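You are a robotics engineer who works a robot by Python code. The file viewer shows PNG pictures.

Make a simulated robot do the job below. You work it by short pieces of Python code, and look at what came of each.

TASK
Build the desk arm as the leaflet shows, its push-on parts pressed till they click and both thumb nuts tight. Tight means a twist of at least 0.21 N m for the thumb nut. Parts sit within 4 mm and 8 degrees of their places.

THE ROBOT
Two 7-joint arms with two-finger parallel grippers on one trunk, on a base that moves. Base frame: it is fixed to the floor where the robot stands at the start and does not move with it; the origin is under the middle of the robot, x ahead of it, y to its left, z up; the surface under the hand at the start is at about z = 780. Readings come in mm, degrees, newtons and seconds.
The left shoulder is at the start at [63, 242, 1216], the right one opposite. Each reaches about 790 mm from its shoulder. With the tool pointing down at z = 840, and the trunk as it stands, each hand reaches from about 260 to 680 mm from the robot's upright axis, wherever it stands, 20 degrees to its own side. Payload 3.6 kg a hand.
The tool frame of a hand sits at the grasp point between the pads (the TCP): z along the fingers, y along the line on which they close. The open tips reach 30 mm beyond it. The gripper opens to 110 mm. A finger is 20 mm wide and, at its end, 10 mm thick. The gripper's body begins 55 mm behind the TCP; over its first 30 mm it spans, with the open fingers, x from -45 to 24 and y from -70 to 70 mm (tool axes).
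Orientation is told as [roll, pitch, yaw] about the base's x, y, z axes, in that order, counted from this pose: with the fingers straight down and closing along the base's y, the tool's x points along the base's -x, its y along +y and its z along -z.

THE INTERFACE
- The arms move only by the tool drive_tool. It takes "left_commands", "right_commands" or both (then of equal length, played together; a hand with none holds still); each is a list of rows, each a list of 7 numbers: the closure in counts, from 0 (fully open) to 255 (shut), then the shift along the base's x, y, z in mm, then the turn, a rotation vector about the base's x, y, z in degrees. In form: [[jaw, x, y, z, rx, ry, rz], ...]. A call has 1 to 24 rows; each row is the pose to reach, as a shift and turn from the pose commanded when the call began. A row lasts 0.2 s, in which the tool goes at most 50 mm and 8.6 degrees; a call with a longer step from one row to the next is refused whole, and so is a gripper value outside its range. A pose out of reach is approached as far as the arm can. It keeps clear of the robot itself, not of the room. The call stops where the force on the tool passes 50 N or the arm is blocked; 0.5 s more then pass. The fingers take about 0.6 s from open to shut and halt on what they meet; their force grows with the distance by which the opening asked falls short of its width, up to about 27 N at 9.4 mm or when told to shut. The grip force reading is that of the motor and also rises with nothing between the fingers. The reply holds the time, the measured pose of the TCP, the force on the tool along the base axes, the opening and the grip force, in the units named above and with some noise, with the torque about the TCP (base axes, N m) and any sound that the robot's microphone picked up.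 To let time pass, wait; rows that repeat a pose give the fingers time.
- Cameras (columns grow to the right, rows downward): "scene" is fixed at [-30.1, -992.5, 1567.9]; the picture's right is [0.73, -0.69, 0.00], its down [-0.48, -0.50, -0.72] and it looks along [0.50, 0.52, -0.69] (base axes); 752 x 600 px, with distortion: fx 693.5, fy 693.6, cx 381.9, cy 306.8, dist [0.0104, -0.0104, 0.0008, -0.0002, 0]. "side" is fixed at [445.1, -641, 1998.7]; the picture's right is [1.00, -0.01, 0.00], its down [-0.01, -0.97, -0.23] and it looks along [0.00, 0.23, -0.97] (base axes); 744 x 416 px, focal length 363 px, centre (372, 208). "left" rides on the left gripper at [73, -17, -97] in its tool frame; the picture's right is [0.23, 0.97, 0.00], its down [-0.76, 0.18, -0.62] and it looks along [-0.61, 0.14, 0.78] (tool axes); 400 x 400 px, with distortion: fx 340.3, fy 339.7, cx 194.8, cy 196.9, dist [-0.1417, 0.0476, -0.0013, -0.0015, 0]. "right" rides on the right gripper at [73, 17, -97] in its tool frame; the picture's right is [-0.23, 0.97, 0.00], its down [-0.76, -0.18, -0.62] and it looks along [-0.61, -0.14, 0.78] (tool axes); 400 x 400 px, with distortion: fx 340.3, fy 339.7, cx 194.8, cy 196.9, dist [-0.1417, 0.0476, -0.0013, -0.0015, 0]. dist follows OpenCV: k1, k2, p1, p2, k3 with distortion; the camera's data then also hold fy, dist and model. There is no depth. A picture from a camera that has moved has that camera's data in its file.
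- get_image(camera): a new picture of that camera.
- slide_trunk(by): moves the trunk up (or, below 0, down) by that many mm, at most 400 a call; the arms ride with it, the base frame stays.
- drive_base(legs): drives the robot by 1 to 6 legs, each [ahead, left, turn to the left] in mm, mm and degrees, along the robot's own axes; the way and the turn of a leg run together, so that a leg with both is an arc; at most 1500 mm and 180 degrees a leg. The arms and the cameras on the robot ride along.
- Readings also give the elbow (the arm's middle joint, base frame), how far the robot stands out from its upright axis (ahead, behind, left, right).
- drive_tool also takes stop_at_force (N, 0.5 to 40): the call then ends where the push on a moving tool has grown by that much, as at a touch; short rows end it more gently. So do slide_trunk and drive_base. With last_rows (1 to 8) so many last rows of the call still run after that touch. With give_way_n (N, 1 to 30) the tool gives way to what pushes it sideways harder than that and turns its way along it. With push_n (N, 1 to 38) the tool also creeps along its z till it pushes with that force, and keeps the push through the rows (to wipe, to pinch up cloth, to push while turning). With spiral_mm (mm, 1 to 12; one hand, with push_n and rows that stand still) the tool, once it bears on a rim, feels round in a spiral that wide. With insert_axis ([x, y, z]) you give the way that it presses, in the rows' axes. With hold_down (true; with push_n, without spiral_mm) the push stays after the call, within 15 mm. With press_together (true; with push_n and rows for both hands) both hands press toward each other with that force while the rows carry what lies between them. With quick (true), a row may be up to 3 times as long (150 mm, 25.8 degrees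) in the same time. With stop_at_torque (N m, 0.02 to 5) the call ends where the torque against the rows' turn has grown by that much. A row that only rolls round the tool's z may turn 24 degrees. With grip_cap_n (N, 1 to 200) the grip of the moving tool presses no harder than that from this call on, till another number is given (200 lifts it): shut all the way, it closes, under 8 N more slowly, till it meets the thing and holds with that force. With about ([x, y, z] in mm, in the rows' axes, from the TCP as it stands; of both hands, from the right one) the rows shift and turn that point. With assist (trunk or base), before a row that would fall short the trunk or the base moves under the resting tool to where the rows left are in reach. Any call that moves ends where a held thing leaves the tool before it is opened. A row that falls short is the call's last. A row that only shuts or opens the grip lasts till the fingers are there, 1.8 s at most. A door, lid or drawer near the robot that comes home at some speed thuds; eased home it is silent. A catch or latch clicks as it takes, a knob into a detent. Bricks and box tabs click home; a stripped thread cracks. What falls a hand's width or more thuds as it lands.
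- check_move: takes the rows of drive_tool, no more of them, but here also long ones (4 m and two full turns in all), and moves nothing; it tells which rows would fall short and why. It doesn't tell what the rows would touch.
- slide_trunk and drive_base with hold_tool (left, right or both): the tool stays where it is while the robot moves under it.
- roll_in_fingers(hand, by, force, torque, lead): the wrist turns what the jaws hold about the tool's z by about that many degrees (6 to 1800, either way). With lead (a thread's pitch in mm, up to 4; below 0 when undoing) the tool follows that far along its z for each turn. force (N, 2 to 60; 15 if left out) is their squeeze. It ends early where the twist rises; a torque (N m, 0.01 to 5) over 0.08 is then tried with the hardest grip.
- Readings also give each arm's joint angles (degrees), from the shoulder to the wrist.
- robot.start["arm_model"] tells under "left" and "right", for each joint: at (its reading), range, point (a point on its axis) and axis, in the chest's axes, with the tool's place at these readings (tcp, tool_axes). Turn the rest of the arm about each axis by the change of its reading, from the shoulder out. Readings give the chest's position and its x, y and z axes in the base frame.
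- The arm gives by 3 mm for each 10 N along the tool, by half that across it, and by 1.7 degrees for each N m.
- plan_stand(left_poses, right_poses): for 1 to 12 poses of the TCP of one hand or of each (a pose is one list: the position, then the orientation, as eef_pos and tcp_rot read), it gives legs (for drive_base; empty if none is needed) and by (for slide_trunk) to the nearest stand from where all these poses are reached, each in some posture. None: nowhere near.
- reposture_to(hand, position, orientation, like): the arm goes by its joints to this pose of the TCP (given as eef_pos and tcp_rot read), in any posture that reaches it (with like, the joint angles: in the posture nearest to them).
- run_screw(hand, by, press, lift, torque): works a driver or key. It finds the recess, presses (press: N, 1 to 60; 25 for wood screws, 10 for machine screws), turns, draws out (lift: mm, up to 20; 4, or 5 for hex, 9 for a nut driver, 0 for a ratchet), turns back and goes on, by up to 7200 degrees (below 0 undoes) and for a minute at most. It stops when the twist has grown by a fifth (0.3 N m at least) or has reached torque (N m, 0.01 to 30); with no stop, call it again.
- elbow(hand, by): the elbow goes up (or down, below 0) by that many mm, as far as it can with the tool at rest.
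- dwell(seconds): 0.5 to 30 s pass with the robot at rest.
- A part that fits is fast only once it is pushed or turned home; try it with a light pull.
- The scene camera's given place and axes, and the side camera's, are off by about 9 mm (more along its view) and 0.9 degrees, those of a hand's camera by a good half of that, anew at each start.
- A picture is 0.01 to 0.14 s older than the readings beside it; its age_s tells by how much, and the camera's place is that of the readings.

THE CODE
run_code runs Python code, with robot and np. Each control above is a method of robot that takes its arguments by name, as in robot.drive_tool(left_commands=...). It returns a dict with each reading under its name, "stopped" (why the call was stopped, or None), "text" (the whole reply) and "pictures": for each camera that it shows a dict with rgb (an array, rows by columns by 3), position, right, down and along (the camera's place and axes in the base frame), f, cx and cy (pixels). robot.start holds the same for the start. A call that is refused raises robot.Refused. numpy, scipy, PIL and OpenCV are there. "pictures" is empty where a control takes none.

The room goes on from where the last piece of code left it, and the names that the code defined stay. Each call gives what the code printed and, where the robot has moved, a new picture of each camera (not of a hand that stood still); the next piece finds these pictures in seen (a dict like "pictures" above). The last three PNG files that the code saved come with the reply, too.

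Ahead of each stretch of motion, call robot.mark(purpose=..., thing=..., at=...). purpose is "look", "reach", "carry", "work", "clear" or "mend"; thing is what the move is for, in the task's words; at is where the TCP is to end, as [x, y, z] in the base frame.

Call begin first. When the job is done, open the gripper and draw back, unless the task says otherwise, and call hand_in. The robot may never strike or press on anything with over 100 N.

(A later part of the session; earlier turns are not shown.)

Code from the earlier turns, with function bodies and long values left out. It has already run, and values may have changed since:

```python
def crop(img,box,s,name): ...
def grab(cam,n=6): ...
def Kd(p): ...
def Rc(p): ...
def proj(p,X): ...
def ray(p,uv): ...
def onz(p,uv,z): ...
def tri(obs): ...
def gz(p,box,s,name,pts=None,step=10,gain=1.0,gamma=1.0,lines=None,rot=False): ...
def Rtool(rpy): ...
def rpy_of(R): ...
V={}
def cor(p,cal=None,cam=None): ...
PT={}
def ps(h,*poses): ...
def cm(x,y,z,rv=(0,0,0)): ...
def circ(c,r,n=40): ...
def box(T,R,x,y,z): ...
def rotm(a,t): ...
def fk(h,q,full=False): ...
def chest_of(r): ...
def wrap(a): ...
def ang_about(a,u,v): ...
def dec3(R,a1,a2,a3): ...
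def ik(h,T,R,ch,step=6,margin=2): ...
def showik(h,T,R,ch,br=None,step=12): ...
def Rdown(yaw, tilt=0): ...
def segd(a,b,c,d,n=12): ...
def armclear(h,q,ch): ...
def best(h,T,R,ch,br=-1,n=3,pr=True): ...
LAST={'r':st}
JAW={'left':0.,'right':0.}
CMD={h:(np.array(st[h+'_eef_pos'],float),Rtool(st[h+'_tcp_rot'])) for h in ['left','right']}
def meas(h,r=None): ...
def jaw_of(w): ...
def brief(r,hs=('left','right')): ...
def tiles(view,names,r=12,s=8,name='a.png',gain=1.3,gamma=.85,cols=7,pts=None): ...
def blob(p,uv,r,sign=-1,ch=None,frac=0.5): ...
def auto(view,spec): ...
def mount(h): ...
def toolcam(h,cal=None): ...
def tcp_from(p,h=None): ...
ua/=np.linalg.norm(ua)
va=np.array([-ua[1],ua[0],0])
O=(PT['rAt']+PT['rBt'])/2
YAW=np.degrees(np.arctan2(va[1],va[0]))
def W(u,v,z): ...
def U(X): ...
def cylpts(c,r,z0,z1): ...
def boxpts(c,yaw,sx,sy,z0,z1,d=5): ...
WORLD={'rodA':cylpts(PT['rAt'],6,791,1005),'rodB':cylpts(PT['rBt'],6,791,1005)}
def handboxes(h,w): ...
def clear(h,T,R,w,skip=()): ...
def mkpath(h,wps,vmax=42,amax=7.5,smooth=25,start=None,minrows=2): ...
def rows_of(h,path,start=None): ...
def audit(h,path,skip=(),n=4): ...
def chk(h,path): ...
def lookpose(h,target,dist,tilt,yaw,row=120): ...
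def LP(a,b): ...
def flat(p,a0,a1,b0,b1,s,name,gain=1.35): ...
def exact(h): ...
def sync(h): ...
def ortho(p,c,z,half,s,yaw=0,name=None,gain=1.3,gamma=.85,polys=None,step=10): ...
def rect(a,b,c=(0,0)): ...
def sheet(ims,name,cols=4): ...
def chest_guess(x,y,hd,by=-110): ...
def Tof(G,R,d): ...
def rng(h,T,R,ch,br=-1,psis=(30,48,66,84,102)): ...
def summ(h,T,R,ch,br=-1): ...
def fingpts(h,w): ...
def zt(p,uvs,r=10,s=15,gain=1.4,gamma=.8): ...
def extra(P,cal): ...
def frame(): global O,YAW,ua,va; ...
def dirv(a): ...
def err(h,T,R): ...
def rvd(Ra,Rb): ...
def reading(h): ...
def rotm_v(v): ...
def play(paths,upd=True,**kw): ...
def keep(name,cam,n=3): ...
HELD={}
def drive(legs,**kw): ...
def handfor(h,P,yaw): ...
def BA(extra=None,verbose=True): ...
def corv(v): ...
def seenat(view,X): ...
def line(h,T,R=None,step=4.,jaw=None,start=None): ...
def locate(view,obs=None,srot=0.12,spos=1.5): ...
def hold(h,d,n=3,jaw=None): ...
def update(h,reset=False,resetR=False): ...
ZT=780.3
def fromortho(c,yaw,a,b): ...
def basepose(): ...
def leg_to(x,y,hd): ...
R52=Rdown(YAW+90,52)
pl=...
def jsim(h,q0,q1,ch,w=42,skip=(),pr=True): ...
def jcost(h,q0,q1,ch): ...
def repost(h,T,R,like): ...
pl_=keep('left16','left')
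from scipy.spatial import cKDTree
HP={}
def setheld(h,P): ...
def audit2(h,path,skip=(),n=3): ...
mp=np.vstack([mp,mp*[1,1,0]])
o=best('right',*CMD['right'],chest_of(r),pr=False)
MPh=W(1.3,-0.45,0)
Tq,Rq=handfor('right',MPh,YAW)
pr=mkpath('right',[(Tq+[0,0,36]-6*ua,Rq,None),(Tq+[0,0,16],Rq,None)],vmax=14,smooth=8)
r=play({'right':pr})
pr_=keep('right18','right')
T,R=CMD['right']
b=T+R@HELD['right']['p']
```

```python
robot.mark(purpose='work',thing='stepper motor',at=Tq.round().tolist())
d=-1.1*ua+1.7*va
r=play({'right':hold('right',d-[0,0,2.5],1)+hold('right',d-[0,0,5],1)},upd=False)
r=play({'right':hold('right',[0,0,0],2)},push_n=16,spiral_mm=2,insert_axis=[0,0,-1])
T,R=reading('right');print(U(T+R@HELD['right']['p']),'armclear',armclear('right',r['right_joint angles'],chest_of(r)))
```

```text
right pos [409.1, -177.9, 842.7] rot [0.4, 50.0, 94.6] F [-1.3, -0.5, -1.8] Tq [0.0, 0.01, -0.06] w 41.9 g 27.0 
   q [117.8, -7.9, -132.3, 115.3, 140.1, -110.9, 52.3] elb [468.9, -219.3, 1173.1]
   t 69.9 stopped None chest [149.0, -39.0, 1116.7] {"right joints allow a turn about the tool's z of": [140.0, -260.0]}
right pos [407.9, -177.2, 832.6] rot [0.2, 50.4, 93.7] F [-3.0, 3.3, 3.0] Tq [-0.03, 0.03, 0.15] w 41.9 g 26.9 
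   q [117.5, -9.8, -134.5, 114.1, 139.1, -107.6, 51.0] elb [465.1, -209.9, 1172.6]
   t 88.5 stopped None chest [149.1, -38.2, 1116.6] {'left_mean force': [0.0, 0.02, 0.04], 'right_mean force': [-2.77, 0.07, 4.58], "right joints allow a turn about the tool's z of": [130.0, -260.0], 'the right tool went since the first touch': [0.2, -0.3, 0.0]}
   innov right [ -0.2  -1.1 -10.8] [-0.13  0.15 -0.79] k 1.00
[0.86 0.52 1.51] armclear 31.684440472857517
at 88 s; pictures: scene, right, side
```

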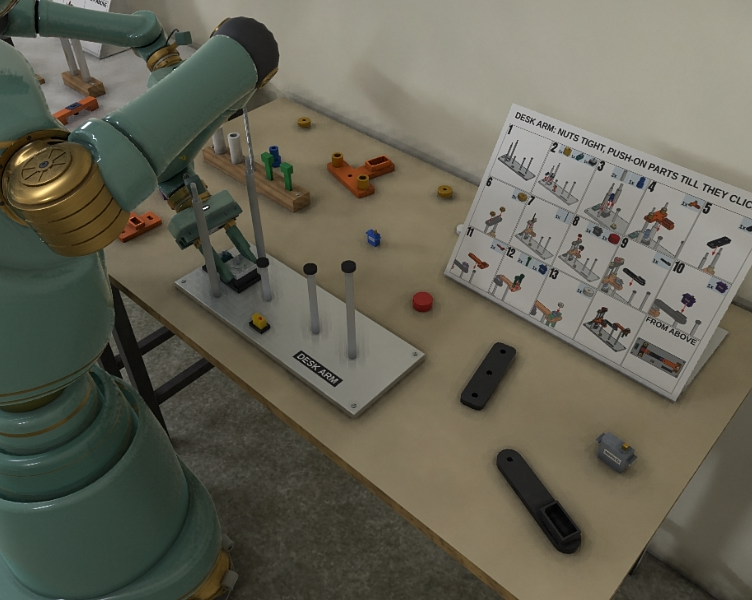

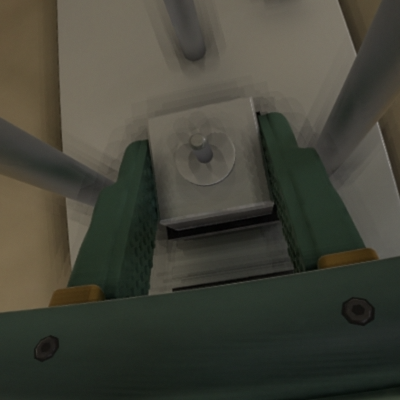

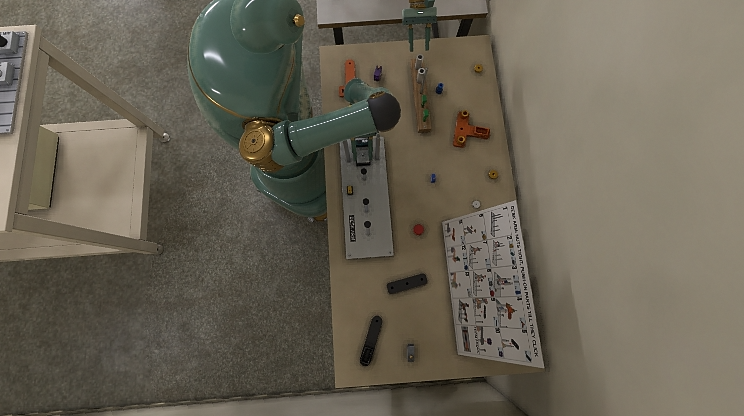

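```python
r=play({'right':hold('right',[-0.4,0.4,0],4)},push_n=22,insert_axis=[0,0,-1])
T,R=reading('right');print(U(T+R@HELD['right']['p']))
pr_=keep('right19','right')
sheet([gz(grab('scene'),(200,235,280,305),10,None,gain=1.4),gz(pr_,(130,80,300,260),4,None,step=20,gain=1.6)],'a.png',2)
```

```text
right pos [407.7, -177.2, 832.4] rot [-0.1, 50.5, 93.9] F [0.0, 0.2, 20.6] Tq [-0.1, 0.02, -0.11] w 41.8 g 27.0 
   q [117.4, -10.0, -134.7, 113.9, 139.0, -107.8, 50.9] elb [462.8, -209.1, 1169.8]
   t 89.4 stopped None chest [148.6, -39.4, 1117.5] {'left_mean force': [-0.23, 0.19, 0.2], 'right_mean force': [-0.22, 1.55, 19.1], "right joints allow a turn about the tool's z of": [130.0, -260.0]}
   innov right [ 0.5 -1.  -3.9] [-0.22 -0.12  0.  ] k 1.00
[0.93 1.24 1.29]
at 89 s; pictures: scene, side, a.png
```

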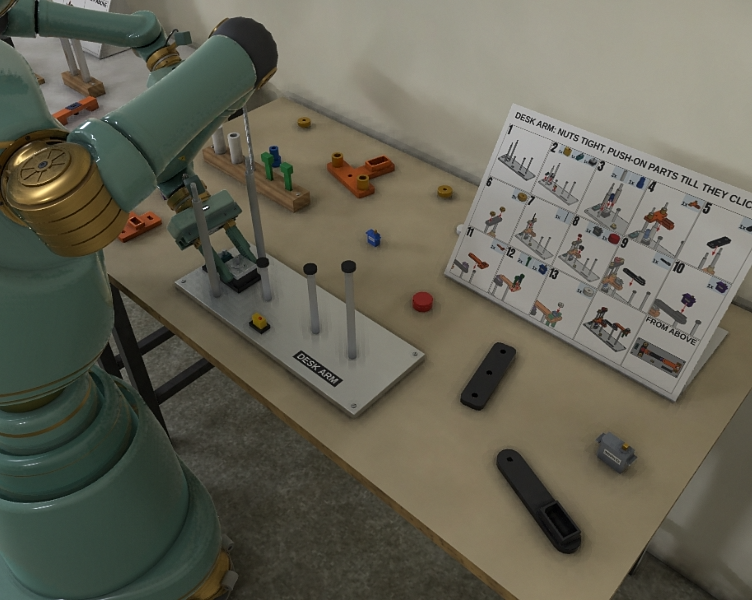

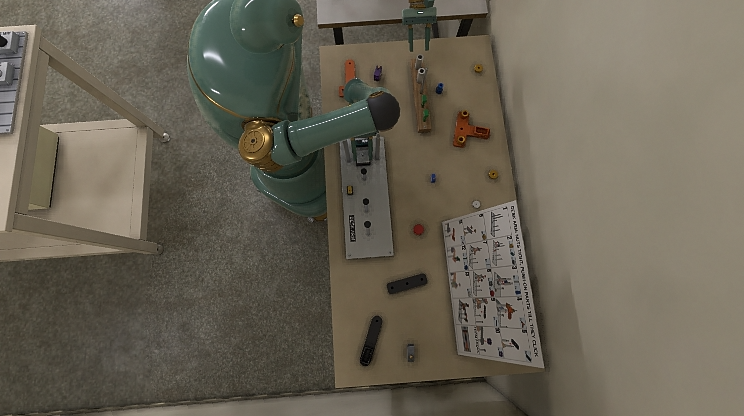

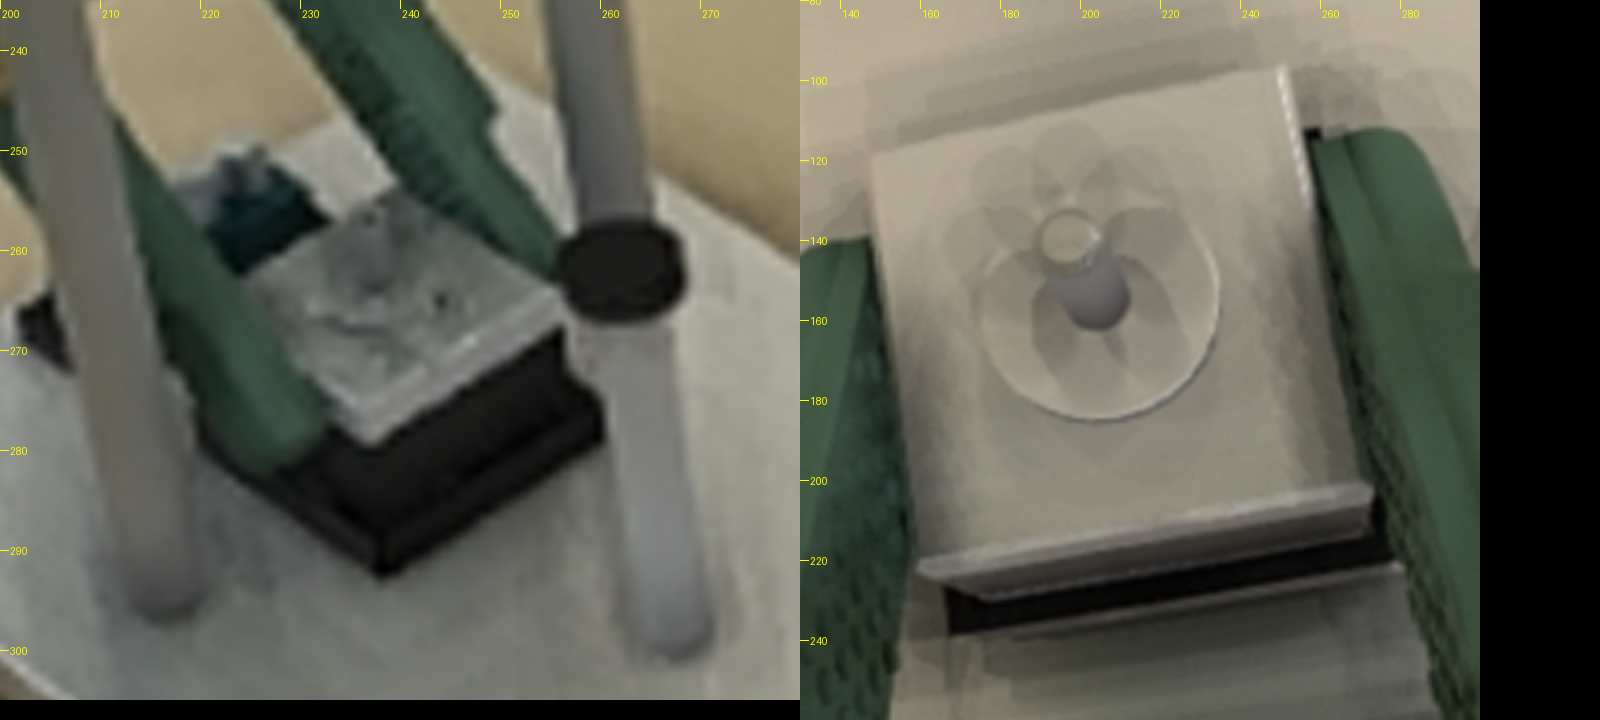

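```python
HP.pop('right');WORLD['motor']=np.vstack([boxpts(W(0,0,0),YAW,42,42,791,824),cylpts(W(0,0,0),3,824,843)])
T,R=CMD['right'];Tm_,_=reading('right')
pr=[(Tm_,R,255),(Tm_,R,jaw_of(50)),(Tm_,R,jaw_of(50))];JAW['right']=jaw_of(50)
p2=mkpath('right',[(Tm_-45*R[:,2],None,None),([410,-90,930],Rdown(100,40),None),([445,-80,995],Rdown(115,30),None),([490,-140,1075],Rdown(120,28),None),([515,-250,1075],Rdown(112,18),None)],start=(Tm_,R),vmax=38,smooth=15)
audit('right',pr+p2,skip=('motor','plate','table'));chk('right',pr+p2)
G1=PT['sp1']-[0,0,20]-1.7*ua+0.3*va;Ts=Tof(G1,R52,18)
pl=mkpath('left',[(Ts,R52,36)],vmax=14)
robot.mark(purpose='clear',thing='stepper motor',at=p2[-1][0].round().tolist())
r=play({'right':pr+p2,'left':[(*CMD['left'],JAW['left'])]*(len(pr+p2)-len(pl))+pl})
pl_=keep('left20','left');T,R=CMD['left']
sheet([ortho(pl_,T+18*R[:,2],PT['sp1'][2],25,16,YAW,polys=[circ((0,0,0),12)[:,:2]],step=5),gz(cor(dict(grab('scene'),cam='scene')),(200,235,280,305),10,None,gain=1.4,pts=proj(cor(V['scene0']),[W(a*21,b*21,32.4) for a in(1,-1) for b in(1,-1)]))],'a.png',2)
```

```text
right 17 rows; clearance [('rodB', (2.3, 'fing-1', 1)), ('rodA', (5.9, 'fing1', 2)), ('teal', (20.5, 'bump', 0)), ('p2', (167.0, 'tip1', 16))]
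check: every row is in reach
right pos [515.2, -250.0, 1075.9] rot [0.2, 17.8, 112.4] F [0.0, -0.8, 1.1] Tq [0.03, 0.01, -0.01] w 49.7 g 0.1 
   q [134.8, 40.6, -99.3, 116.2, 153.2, -131.2, 7.0] elb [383.2, -465.3, 1244.1]
left pos [609.8, 171.9, 859.1] rot [-0.3, 51.9, 93.7] F [-0.3, 0.1, 0.2] Tq [0.02, -0.03, 0.01] w 36.1 g 0.2 
   q [88.6, 58.6, -94.7, 90.8, 151.6, -58.5, 116.1] elb [351.8, 453.5, 1063.3]
   t 94.3 stopped None chest [149.4, -38.2, 1115.4] {"left joints allow a turn about the tool's z of": [350.0, -60.0], "right joints allow a turn about the tool's z of": [200.0, -190.0]}
   innov right [0.  0.1 0.5] [0.1  0.25 0.33] k 0.67
   innov left [ 0.3 -0.3  1.1] [ 0.11 -0.15 -0.13] k 0.62
at 94 s; pictures: scene, right, left, side, a.png
```

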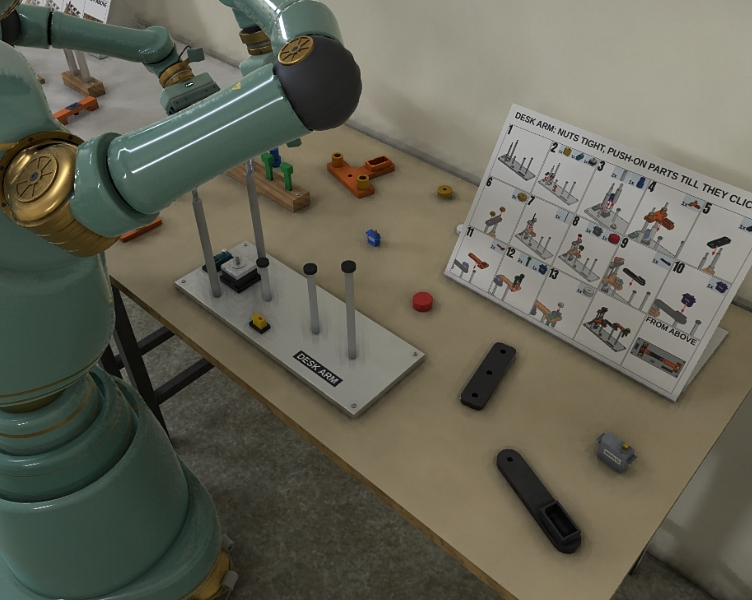

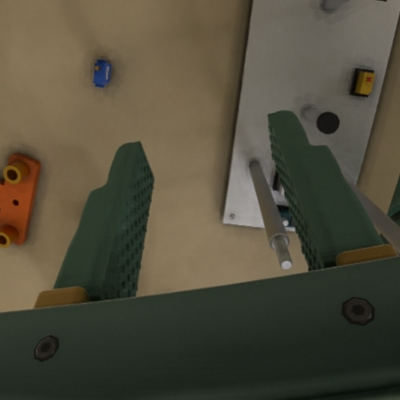

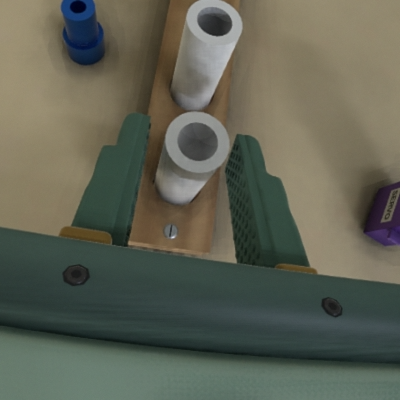

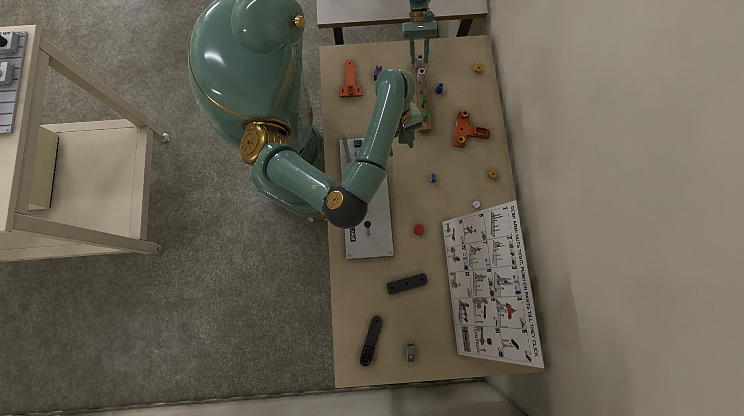

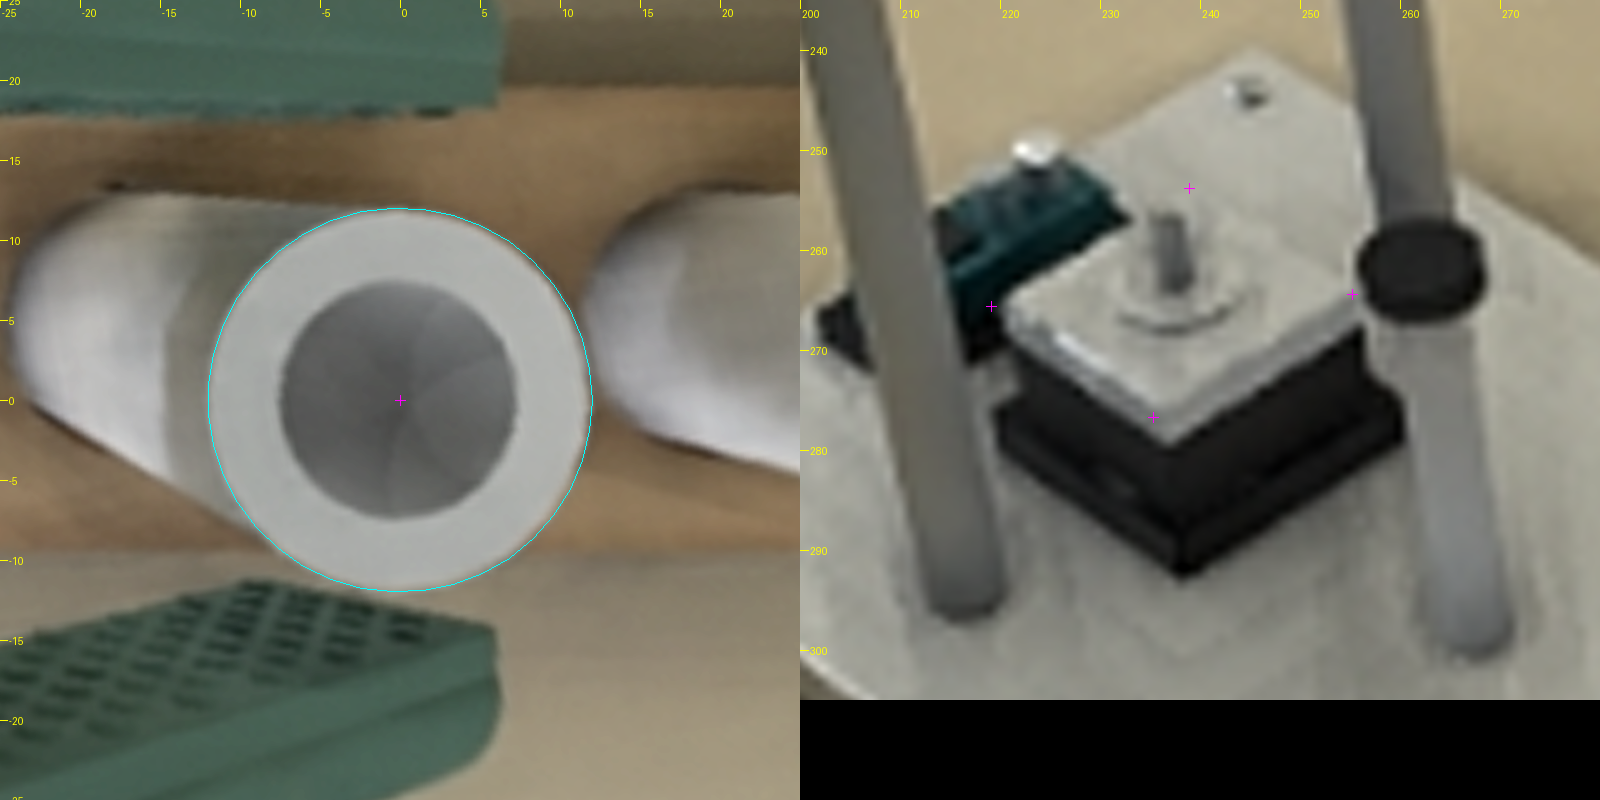

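```python
T,R=CMD['left']
robot.mark(purpose='reach',thing='first spacer',at=T.round().tolist())
r=play({'left':hold('left',[0,0,0],3,255)},upd=False)
pl_=keep('left21','left')
G=T+18*R[:,2];top=np.array([G[0],G[1],PT['sp1'][2]])
HELD['left']=dict(R=R.T@rotm([0,0,1],np.radians(YAW)),p=R.T@(top-[0,0,79]-T))
spp=cylpts((0,0),12,0,79);setheld('left',spp);WORLD.pop('sp1')
RB=np.array([*PT['rBt'][:2],1005.]);RA=np.array([*PT['rAt'][:2],1005.])
Tp,Rp=handfor('left',RB+[0,0,50],YAW)
pl=mkpath('left',[(T+[0,0,34],None,None)],vmax=12)
p2=mkpath('left',[(T+[-15,0,110],None,None),([520,40,1090],None,None),(Tp-45*ua+[0,0,5],Rp,None),(Tp,Rp,None)],start=pl[-1][:2],smooth=15)
audit2('left',pl+p2,skip=('rack','table'));chk('left',pl+p2)
tpc=(PT['tp1']+PT['tp3'])/2;tpy=np.degrees(np.arctan2(*(PT['tp3']-PT['tp1'])[[1,0]]));print(tpc,tpy)
Rtp=Rdown(tpy);Ttp=np.array([tpc[0],tpc[1],ZT+1.5+30])
pr=mkpath('right',[([535,-420,1060],Rdown(70,5),None),([552,-590,950],Rtp,None),(Ttp+[0,0,55],Rtp,52)])
audit('right',pr);chk('right',pr)
sheet([ortho(pl_,G,PT['sp1'][2],25,16,YAW,polys=[circ((0,0,0),12)[:,:2]],step=5)],'a.png',2)
```

```text
left pos [610.1, 173.3, 860.2] rot [-0.4, 51.9, 93.6] F [1.3, -0.6, 2.0] Tq [-0.03, -0.04, 0.0] w 22.6 g 27.4 
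   q [88.5, 58.7, -94.7, 90.7, 151.7, -58.6, 115.9] elb [351.8, 453.5, 1063.3]
   t 95.3 stopped None chest [149.3, -38.3, 1115.4] {'left_mean force': [0.15, -0.18, 0.85], 'right_mean force': [-0.06, 0.09, 0.23], "left joints allow a turn about the tool's z of": [350.0, -60.0]}
left 19 rows; clearance [('sp2', (30.3, 'tip1', 0)), ('lead', (69.3, 'tip-1', 8)), ('coup', (90.0, 'tip-1', 0)), ('rodB', (94.4, 'tip-1', 18))]
   held [('sp2', (34.0, 5)), ('rodB', (50.3, 18)), ('lead', (53.8, 9))]
check: every row is in reach
[ 551.84 -615.92  790.58] 15.029080655030864
right 18 rows; clearance [('table', (56.5, 'tip1', 17)), ('p3', (75.2, 'tip1', 9)), ('plate', (77.5, 'tip1', 17)), ('rodB', (87.3, 'tip1', 0))]
check: every row is in reach
at 95 s; pictures: scene, left, side, a.png
```

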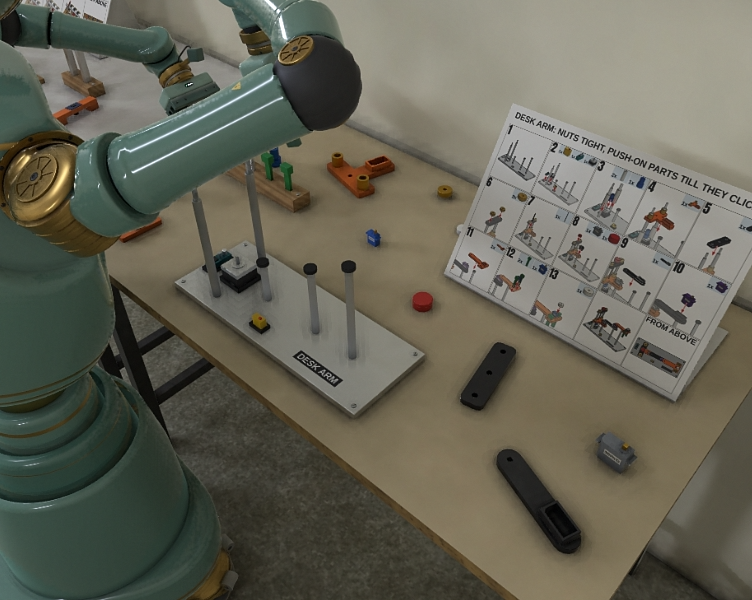

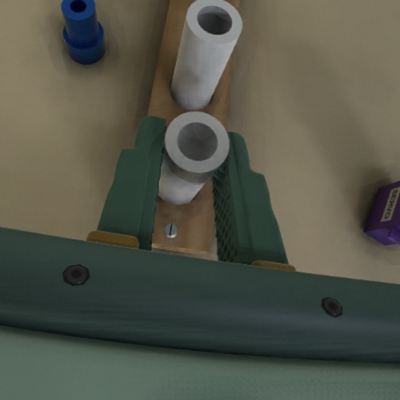

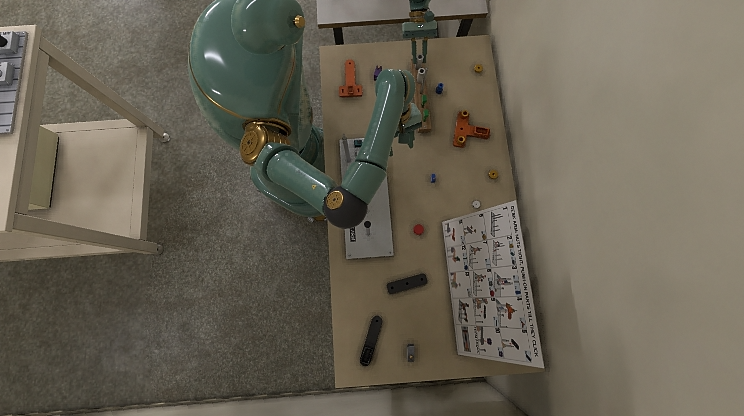

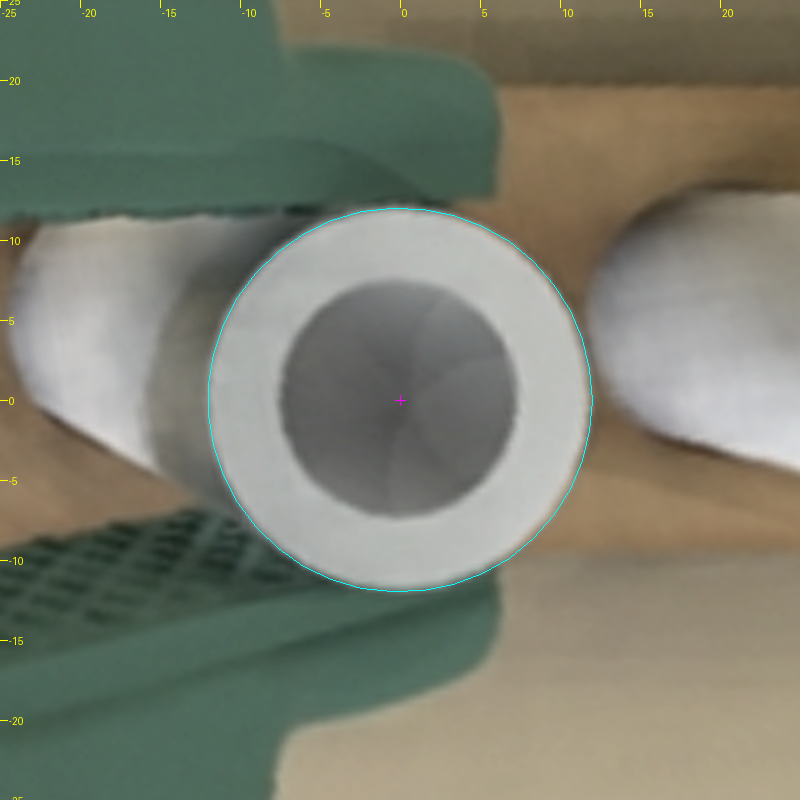

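```python
robot.mark(purpose='carry',thing='first spacer',at=Tp.round().tolist())
r=play({'left':pl+p2,'right':pr})
pl_=keep('left22','left');pr_=keep('right22','right');T,R=CMD['left'];b=T+R@HELD['left']['p'];print(U(b))
sc2=keep('scene22','scene')
sheet([ortho(pl_,RB,1005,25,16,YAW,polys=[circ((0,0,0),3)[:,:2]],step=5),ortho(pl_,b,b[2],25,16,YAW,polys=[circ((0,0,0),12)[:,:2]],step=5),gz(sc2,(190,60,290,190),6,None,gain=1.3,pts=proj(sc2,[b,b+[0,0,79],RB,RA])),ortho(pr_,tpc,tpc[2],80,5,tpy,polys=[rect(32,130)],step=10,gain=1.6,gamma=.7)],'a.png',2)
```

```text
left pos [457.8, -173.6, 1126.7] rot [-0.2, 52.3, 93.9] F [-0.5, -0.4, -0.4] Tq [0.04, 0.0, -0.02] w 22.6 g 26.7 
   q [150.1, 13.0, -112.4, 113.0, 146.6, -18.3, 172.8] elb [390.2, 242.5, 1335.6]
right pos [552.0, -616.6, 865.6] rot [0.1, -0.1, 15.1] F [0.3, 0.0, 0.0] Tq [-0.04, -0.02, 0.01] w 51.8 g 0.2 
   q [111.0, 75.0, -111.9, 74.4, 123.4, -92.2, 10.1] elb [272.0, -574.8, 1115.3]
   t 100.0 stopped None chest [149.1, -39.1, 1115.0] {"left joints allow a turn about the tool's z of": [360.0, -10.0], "right joints allow a turn about the tool's z of": [160.0, -180.0]}
   innov left [ 1.3 -0.9  0.7] [-0.35  0.02  0.07] k 0.62
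   innov right [ 0.3 -0.5 -1.7] [ 0.09 -0.    0.02] k 0.62
[  0.43  50.15 263.84]
at 100 s; pictures: scene, right, left, side, a.png
```

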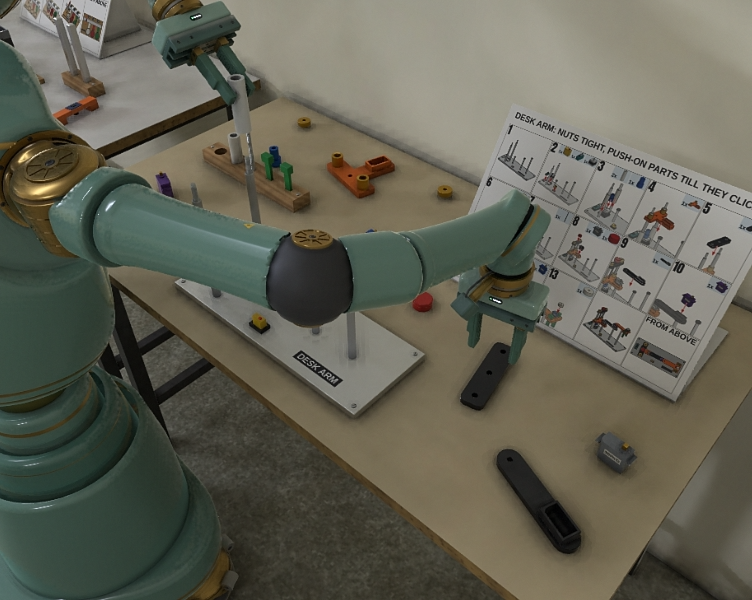

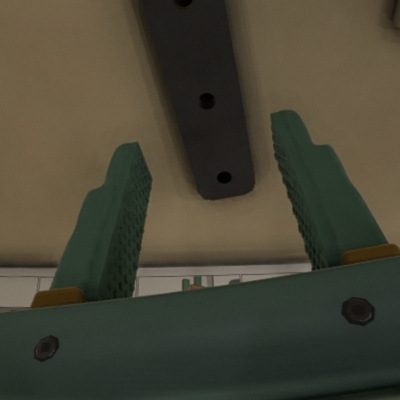

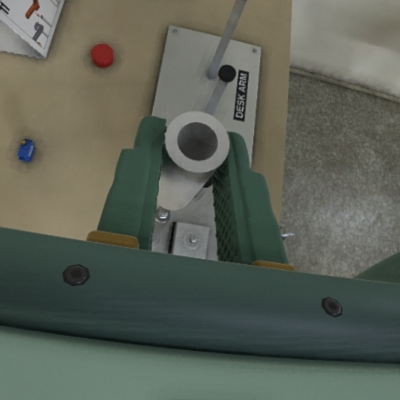

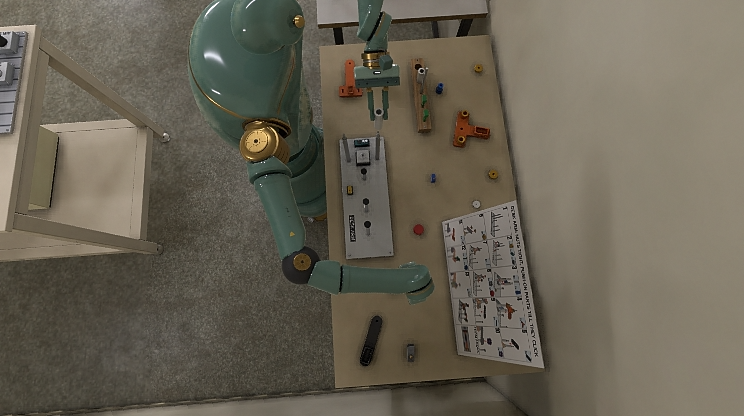

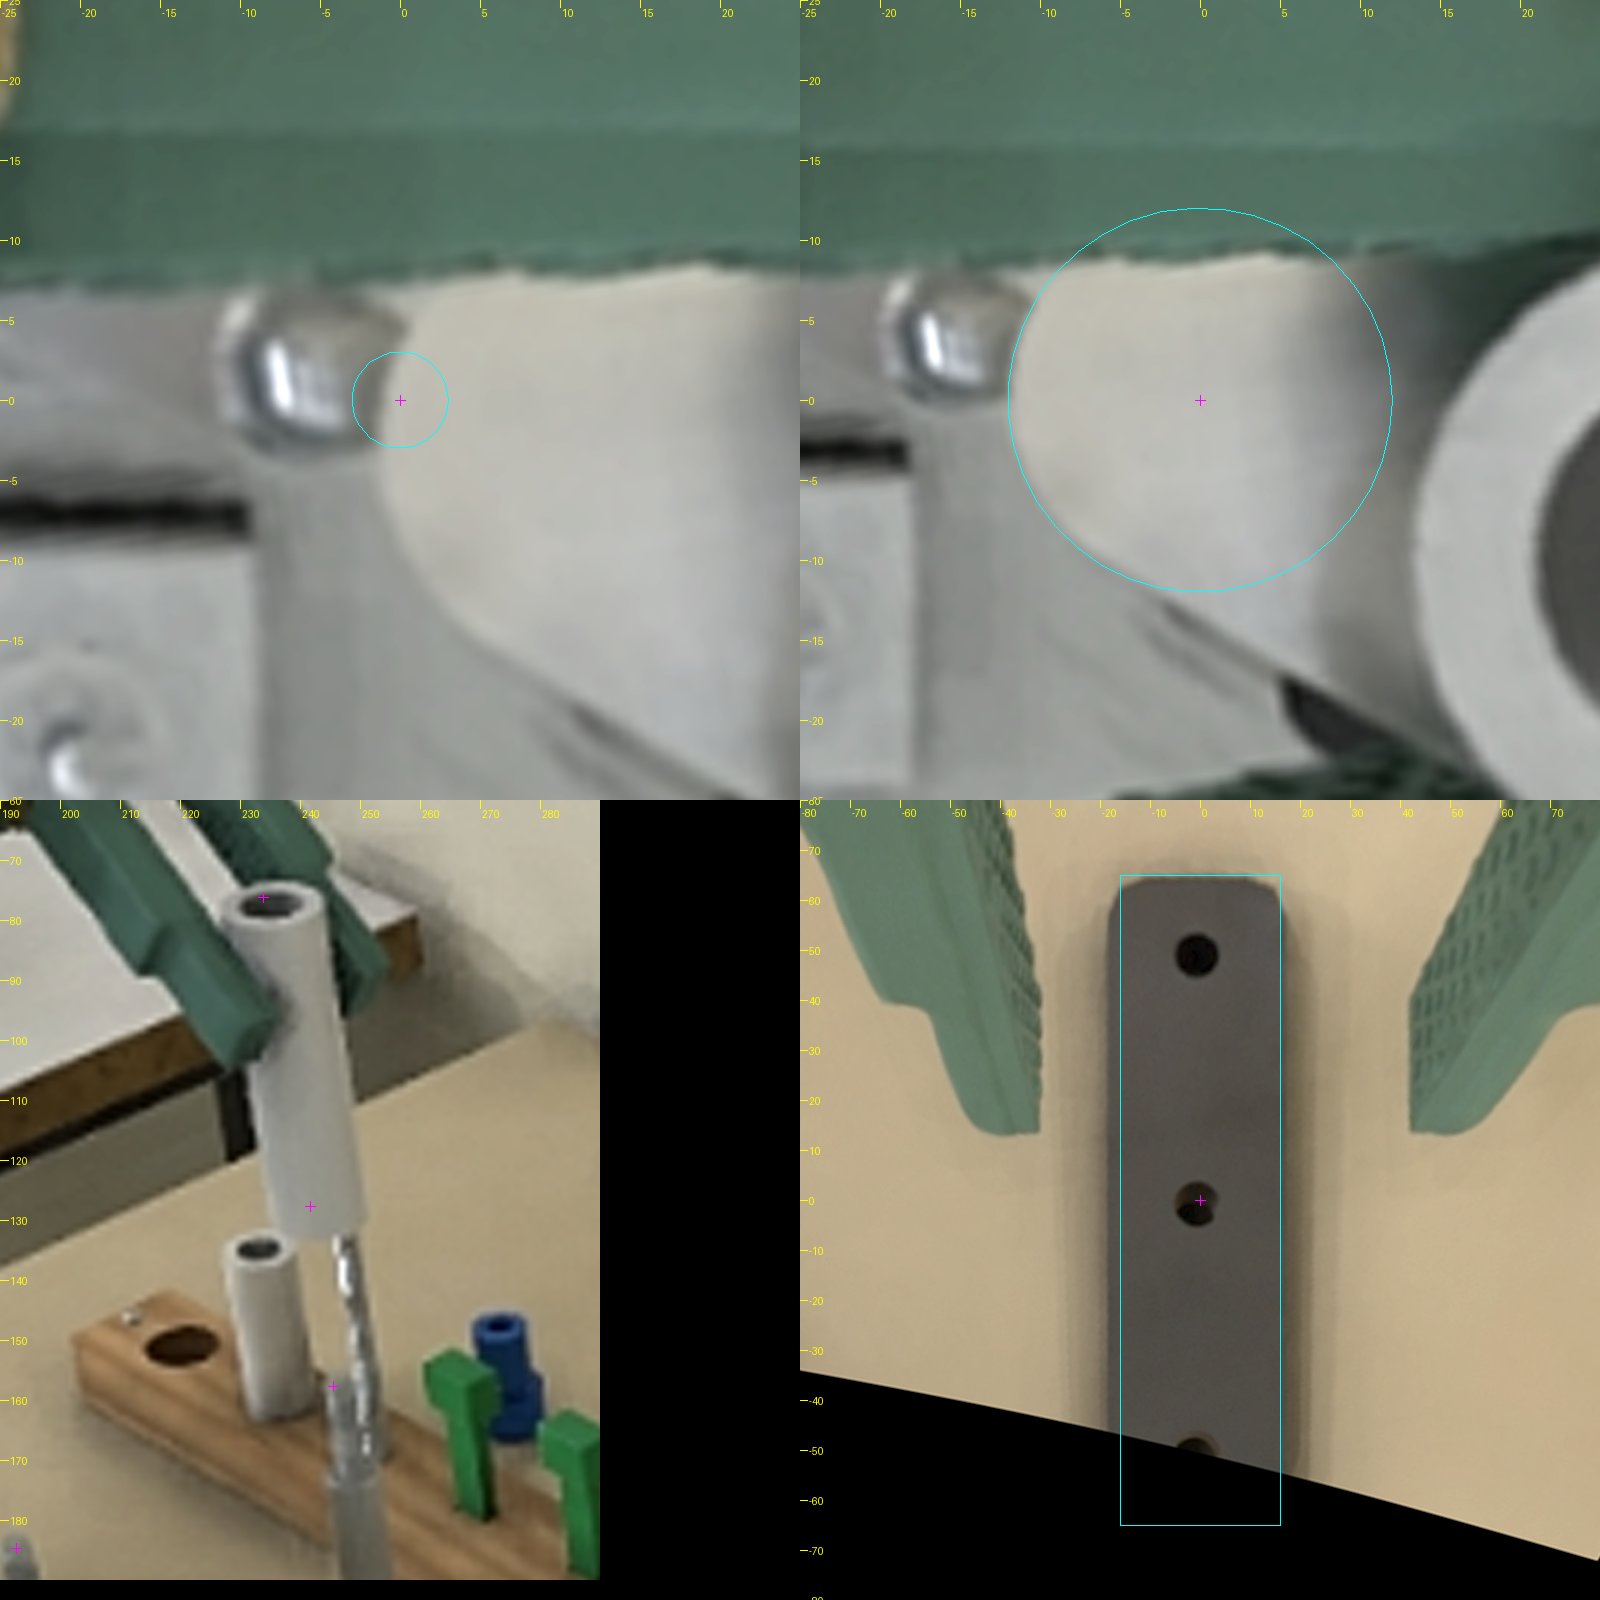

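```python
ch=chest_of(LAST['r'])
RBh=W(-1.6,49.4,0);Tb,Rb=handfor('left',RBh,YAW)
for dz in (263,215,180,120,60,0):
    o,d=ik('left',Tb+[0,0,dz],Rb,ch,6,-3)
    print(dz)
    for x in o:
        if x[0] in(48,66,84,102) : print('    ',x[0],x[1].round(0),x[2].round(0))
chk('left',line('left',Tb,Rb,step=11))
```

```text
263
     48 [ 150.   14. -112.  113.  -45.   19.  -15.] [ 390.  248. 1330.]
     48 [ 150.   14. -112.  113.  145.  -19.  175.] [ 390.  248. 1330.]
     66 [135.  17. -97. 113. -79.  34.   4.] [ 431.  265. 1272.]
     66 [ 135.   17.  -97.  113.  119.  -34. -159.] [ 431.  265. 1272.]
     84 [120.  17. -82. 113. -98.  52.   4.] [ 462.  264. 1206.]
     84 [ 120.   17.  -82.  113.  110.  -52. -148.] [ 462.  264. 1206.]
     102 [ 105.   13.  -67.  113. -113.   71.   -1.] [ 480.  245. 1138.]
     102 [ 105.   13.  -67.  113.  106.  -71. -142.] [ 480.  245. 1138.]
215
     48 [ 145.   12. -115.  117.  -61.   12.    1.] [ 407.  239. 1313.]
     48 [ 145.   12. -115.  117.  125.  -12. -173.] [ 407.  239. 1313.]
     66 [ 131.   17. -101.  117.  -91.   30.   13.] [ 444.  261. 1252.]
     66 [ 131.   17. -101.  117.  104.  -30. -152.] [ 444.  261. 1252.]
     84 [ 116.   18.  -86.  117. -105.   48.    9.] [ 469.  266. 1182.]
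     84 [ 116.   18.  -86.  117.  100.  -48. -146.] [ 469.  266. 1182.]
     102 [ 101.   15.  -72.  117. -118.   67.    1.] [ 480.  252. 1109.]
     102 [ 101.   15.  -72.  117.   98.  -67. -142.] [ 480.  252. 1109.]
180
     48 [ 142.   10. -118.  118.  -88.    8.   26.] [ 420.  230. 1298.]
     48 [ 142.   10. -118.  118.   96.   -8. -150.] [ 420.  230. 1298.]
     66 [ 128.   16. -104.  118. -101.   27.   21.] [ 453.  257. 1235.]
     66 [ 128.   16. -104.  118.   93.  -27. -145.] [ 453.  257. 1235.]
     84 [ 112.   18.  -90.  118. -111.   45.   13.] [ 473.  266. 1163.]
     84 [ 112.   18.  -90.  118.   92.  -45. -144.] [ 473.  266. 1163.]
     102 [  97.   16.  -75.  118. -122.   64.    3.] [ 478.  256. 1088.]
     102 [  97.   16.  -75.  118.   93.  -64. -143.] [ 478.  256. 1088.]
120
     48 [ 135.    7. -123.  119. -155.    9.   87.] [ 442.  214. 1267.]
     48 [ 135.    7. -123.  119.   29.   -9.  -88.] [ 442.  214. 1267.]
     66 [ 122.   14. -110.  119. -121.   23.   36.] [ 467.  247. 1203.]
     66 [ 122.   14. -110.  119.   71.  -23. -132.] [ 467.  247. 1203.]
     84 [ 107.   17.  -96.  119. -122.   41.   18.] [ 477.  264. 1130.]
     84 [ 107.   17.  -96.  119.   79.  -41. -141.] [ 477.  264. 1130.]
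     102 [  91.   17.  -81.  119. -129.   58.    4.] [ 473.  262. 1054.]
     102 [  91.   17.  -81.  119.   83.  -58. -145.] [ 473.  262. 1054.]
60
     48 [ 128.    4. -128.  117.    0.  -14.  -62.] [ 461.  196. 1229.]
     66 [ 115.   11. -116.  117. -142.   22.   51.] [ 477.  236. 1167.]
     66 [ 115.   11. -116.  117.   49.  -22. -118.] [ 477.  236. 1167.]
     84 [ 101.   16. -102.  117. -132.   36.   23.] [ 478.  260. 1096.]
     84 [ 101.   16. -102.  117.   66.  -36. -138.] [ 478.  260. 1096.]
     102 [  86.   18.  -87.  117. -134.   52.    5.] [ 464.  266. 1022.]
     102 [  86.   18.  -87.  117.   73.  -52. -147.] [ 464.  266. 1022.]
0
     48 [ 120.    0. -133.  113.  156.   20.  119.] [ 474.  179. 1185.]
     48 [ 120.    0. -133.  113.  -14.  -20.  -51.] [ 474.  179. 1185.]
     66 [ 109.    9. -121.  113. -161.   20.   64.] [ 483.  224. 1128.]
     66 [ 109.    9. -121.  113.   29.  -20. -105.] [ 483.  224. 1128.]
     84 [  95.   15. -108.  113. -142.   31.   28.] [ 476.  254. 1062.]
     84 [  95.   15. -108.  113.   54.  -31. -136.] [ 476.  254. 1062.]
     102 [  80.   18.  -93.  113. -139.   45.    6.] [454. 267. 993.]
     102 [  80.   18.  -93.  113.   65.  -45. -151.] [454. 267. 993.]
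check: every row is in reach
at 100 s; pictures: scene, side
```

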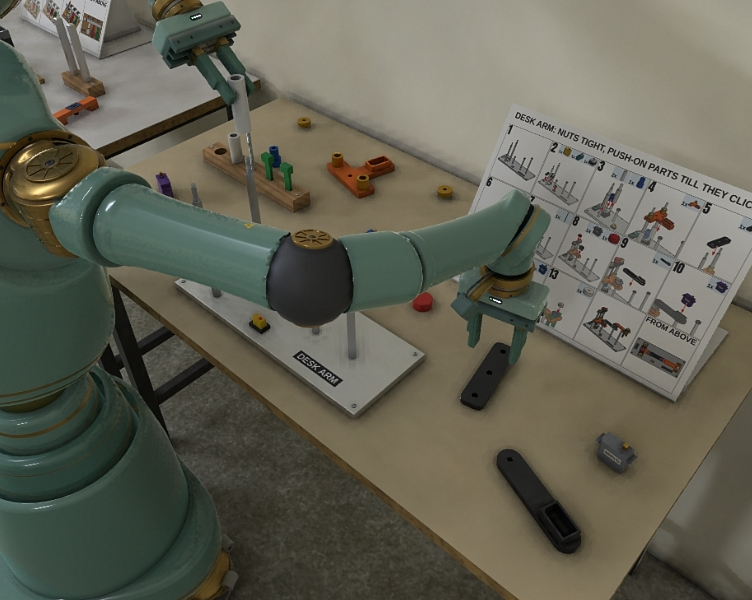

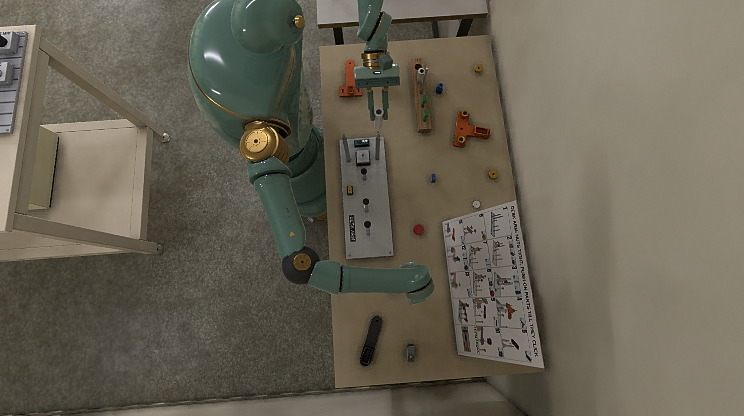

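```python
for rod,P in (('B',RBh),('A',W(-1,-49.4,0))):
  for dy in (-25,-40,30):
    print(rod,dy)
    for dz in (263,180,90,0):
        T_,R_=handfor('left',P+[0,0,dz],YAW+dy);o,d=ik('left',T_,R_,ch,6,0)
        print('  ',dz,' | '.join('%d:%s'%(x[0],x[1][4:].round(0).astype(int).tolist()) for x in o if x[0] in(30,42,54,66,78) and x[1][5]<0 and x[1][1]<90), '%.0f %s %s'%clear('left',T_,R_,30,('plate','table','rod'+rod))[0])
```

```text
B -25
   263 30:[-137, -51, 102] | 42:[-155, -47, 114] | 78:[155, -55, 156] 117 tip1 rodA
   180 30:[-132, -41, 85] | 42:[-154, -36, 99] | 66:[161, -38, 137] | 78:[145, -45, 152] 69 tip1 rodA
   90 30:[-124, -34, 64] | 42:[-148, -28, 80] | 66:[155, -29, 128] | 78:[136, -37, 145] 64 tip1 rodA
   0 30:[-114, -32, 47] | 42:[-137, -24, 60] | 66:[155, -23, 115] | 78:[133, -31, 134] 13 tip1 motor
B -40
   263 30:[-134, -71, 102] | 42:[-148, -67, 110] | 54:[-163, -66, 120] 120 tip1 rodA
   180 30:[-135, -61, 89] | 42:[-151, -57, 98] 70 tip1 rodA
   90 30:[-134, -53, 76] | 42:[-152, -49, 86] | 78:[158, -55, 125] 64 tip1 rodA
   0 30:[-132, -49, 65] | 42:[-151, -44, 75] | 78:[155, -50, 115] 14 tip1 motor
B 30
   263 30:[82, -28, -85] | 42:[85, -40, -87] | 54:[87, -52, -88] | 66:[88, -64, -89] | 78:[89, -77, -89] 120 tip1 rodA
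   180 30:[49, -34, -51] | 42:[59, -43, -63] | 54:[65, -53, -71] | 66:[70, -64, -77] | 78:[73, -74, -81] 62 body rodA
   90 30:[31, -47, -31] | 42:[39, -52, -45] | 54:[46, -58, -56] | 66:[50, -65, -66] | 78:[54, -72, -74] 24 body rodA
   0 30:[22, -58, -20] | 42:[27, -60, -34] | 54:[31, -62, -46] | 66:[34, -66, -58] | 78:[36, -69, -69] 14 fing1 motor
A -25
   263 30:[-136, -34, 99] | 42:[-162, -29, 119] | 66:[149, -36, 165] 118 tip-1 rodB
   180 30:[-119, -25, 69] | 42:[-152, -17, 94] | 54:[160, -17, 138] | 66:[131, -25, 167] 63 fing-1 rodB
   90 30:[-90, -23, 30] | 42:[-108, -11, 37] | 54:[148, -5, 132] 26 body rodB
   0 30:[-72, -27, 6] | 42:[-75, -15, -3] | 54:[-57, -4, -33] | 66:[77, -9, -171] 14 tip-1 motor
A -40
   263 30:[-135, -53, 98] | 42:[-152, -49, 109] | 78:[158, -56, 153] 122 tip-1 rodB
   180 30:[-131, -43, 80] | 42:[-152, -37, 94] | 66:[163, -39, 132] | 78:[148, -46, 148] 55 body rodB
   90 30:[-124, -36, 59] | 42:[-148, -29, 75] | 66:[156, -30, 124] | 78:[138, -38, 142] 12 body rodB
   0 30:[-114, -33, 41] | 42:[-138, -24, 55] | 66:[154, -24, 112] | 78:[133, -32, 132] 12 body rodB
A 30
   263 30:[87, -45, -67] | 42:[89, -58, -68] | 54:[92, -71, -68] | 66:[94, -84, -67] | 78:[96, -97, -66] 117 tip-1 rodB
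   180 30:[63, -51, -41] | 42:[69, -62, -48] | 54:[73, -73, -52] | 66:[77, -85, -56] | 78:[80, -96, -58] 68 tip-1 rodB
   90 30:[47, -64, -21] | 42:[52, -71, -30] | 54:[56, -79, -38] | 66:[59, -87, -45] | 78:[61, -95, -52] 62 tip-1 rodB
   0 54:[42, -84, -29] | 66:[43, -88, -38] | 78:[43, -93, -48] 13 tip-1 motor
at 100 s; pictures: none, as the robot has not moved
```

```python
Tb,Rb=handfor('left',RBh,YAW-22)
p1=mkpath('left',[(Tb+[0,0,222],Rb,None)],vmax=12,amax=5)
p2=line('left',Tb,Rb,step=14,start=p1[-1][:2])
audit('left',p1+p2,skip=('plate','table'));chk('left',p1+p2)
r=play({'left':p1})
pl_=keep('left23','left');T,R=CMD['left'];b=T+R@HELD['left']['p'];print(U(b))
sc2=keep('scene23','scene');sd2=keep('side23','side')
sheet([ortho(pl_,W(0,50,0),b[2],25,16,YAW,polys=[circ(U(b)-[0,50,0],12)[:,:2]],step=5),gz(sc2,(210,90,290,190),8,None,gain=1.3,pts=proj(sc2,[b,b+[0,0,79],RB,RA])),gz(sd2,(355,105,400,165),13,None,gain=1.3,pts=proj(sd2,[b,b+[0,0,79],RB,RA])),ortho(pl_,W(0,50,0),O[2],50,8,YAW,polys=[circ((0,0,0),6)[:,:2]],step=5)],'a.png',2)
```

```text
left 23 rows; clearance [('rodB', (0.0, 'tip-1', 10)), ('motor', (21.6, 'tip1', 22)), ('lead', (42.1, 'wrist', 22)), ('p1', (61.2, 'tip1', 20))]
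check: every row is in reach
left pos [461.2, -172.2, 1082.1] rot [-0.2, 52.0, 71.8] F [-0.1, -0.3, -0.5] Tq [0.05, -0.01, 0.01] w 22.6 g 26.5 
   q [125.3, 15.3, -98.8, 103.4, 151.7, -42.7, 152.1] elb [459.8, 255.1, 1227.9]
   t 101.6 stopped None chest [149.2, -39.1, 1115.0] {"left joints allow a turn about the tool's z of": [360.0, -30.0]}
   innov left [-0.3  0.5 -1.9] [-0.1   0.02  0.02] k 0.62
[ -1.89  49.23 220.86]
at 102 s; pictures: scene, left, side, a.png
```

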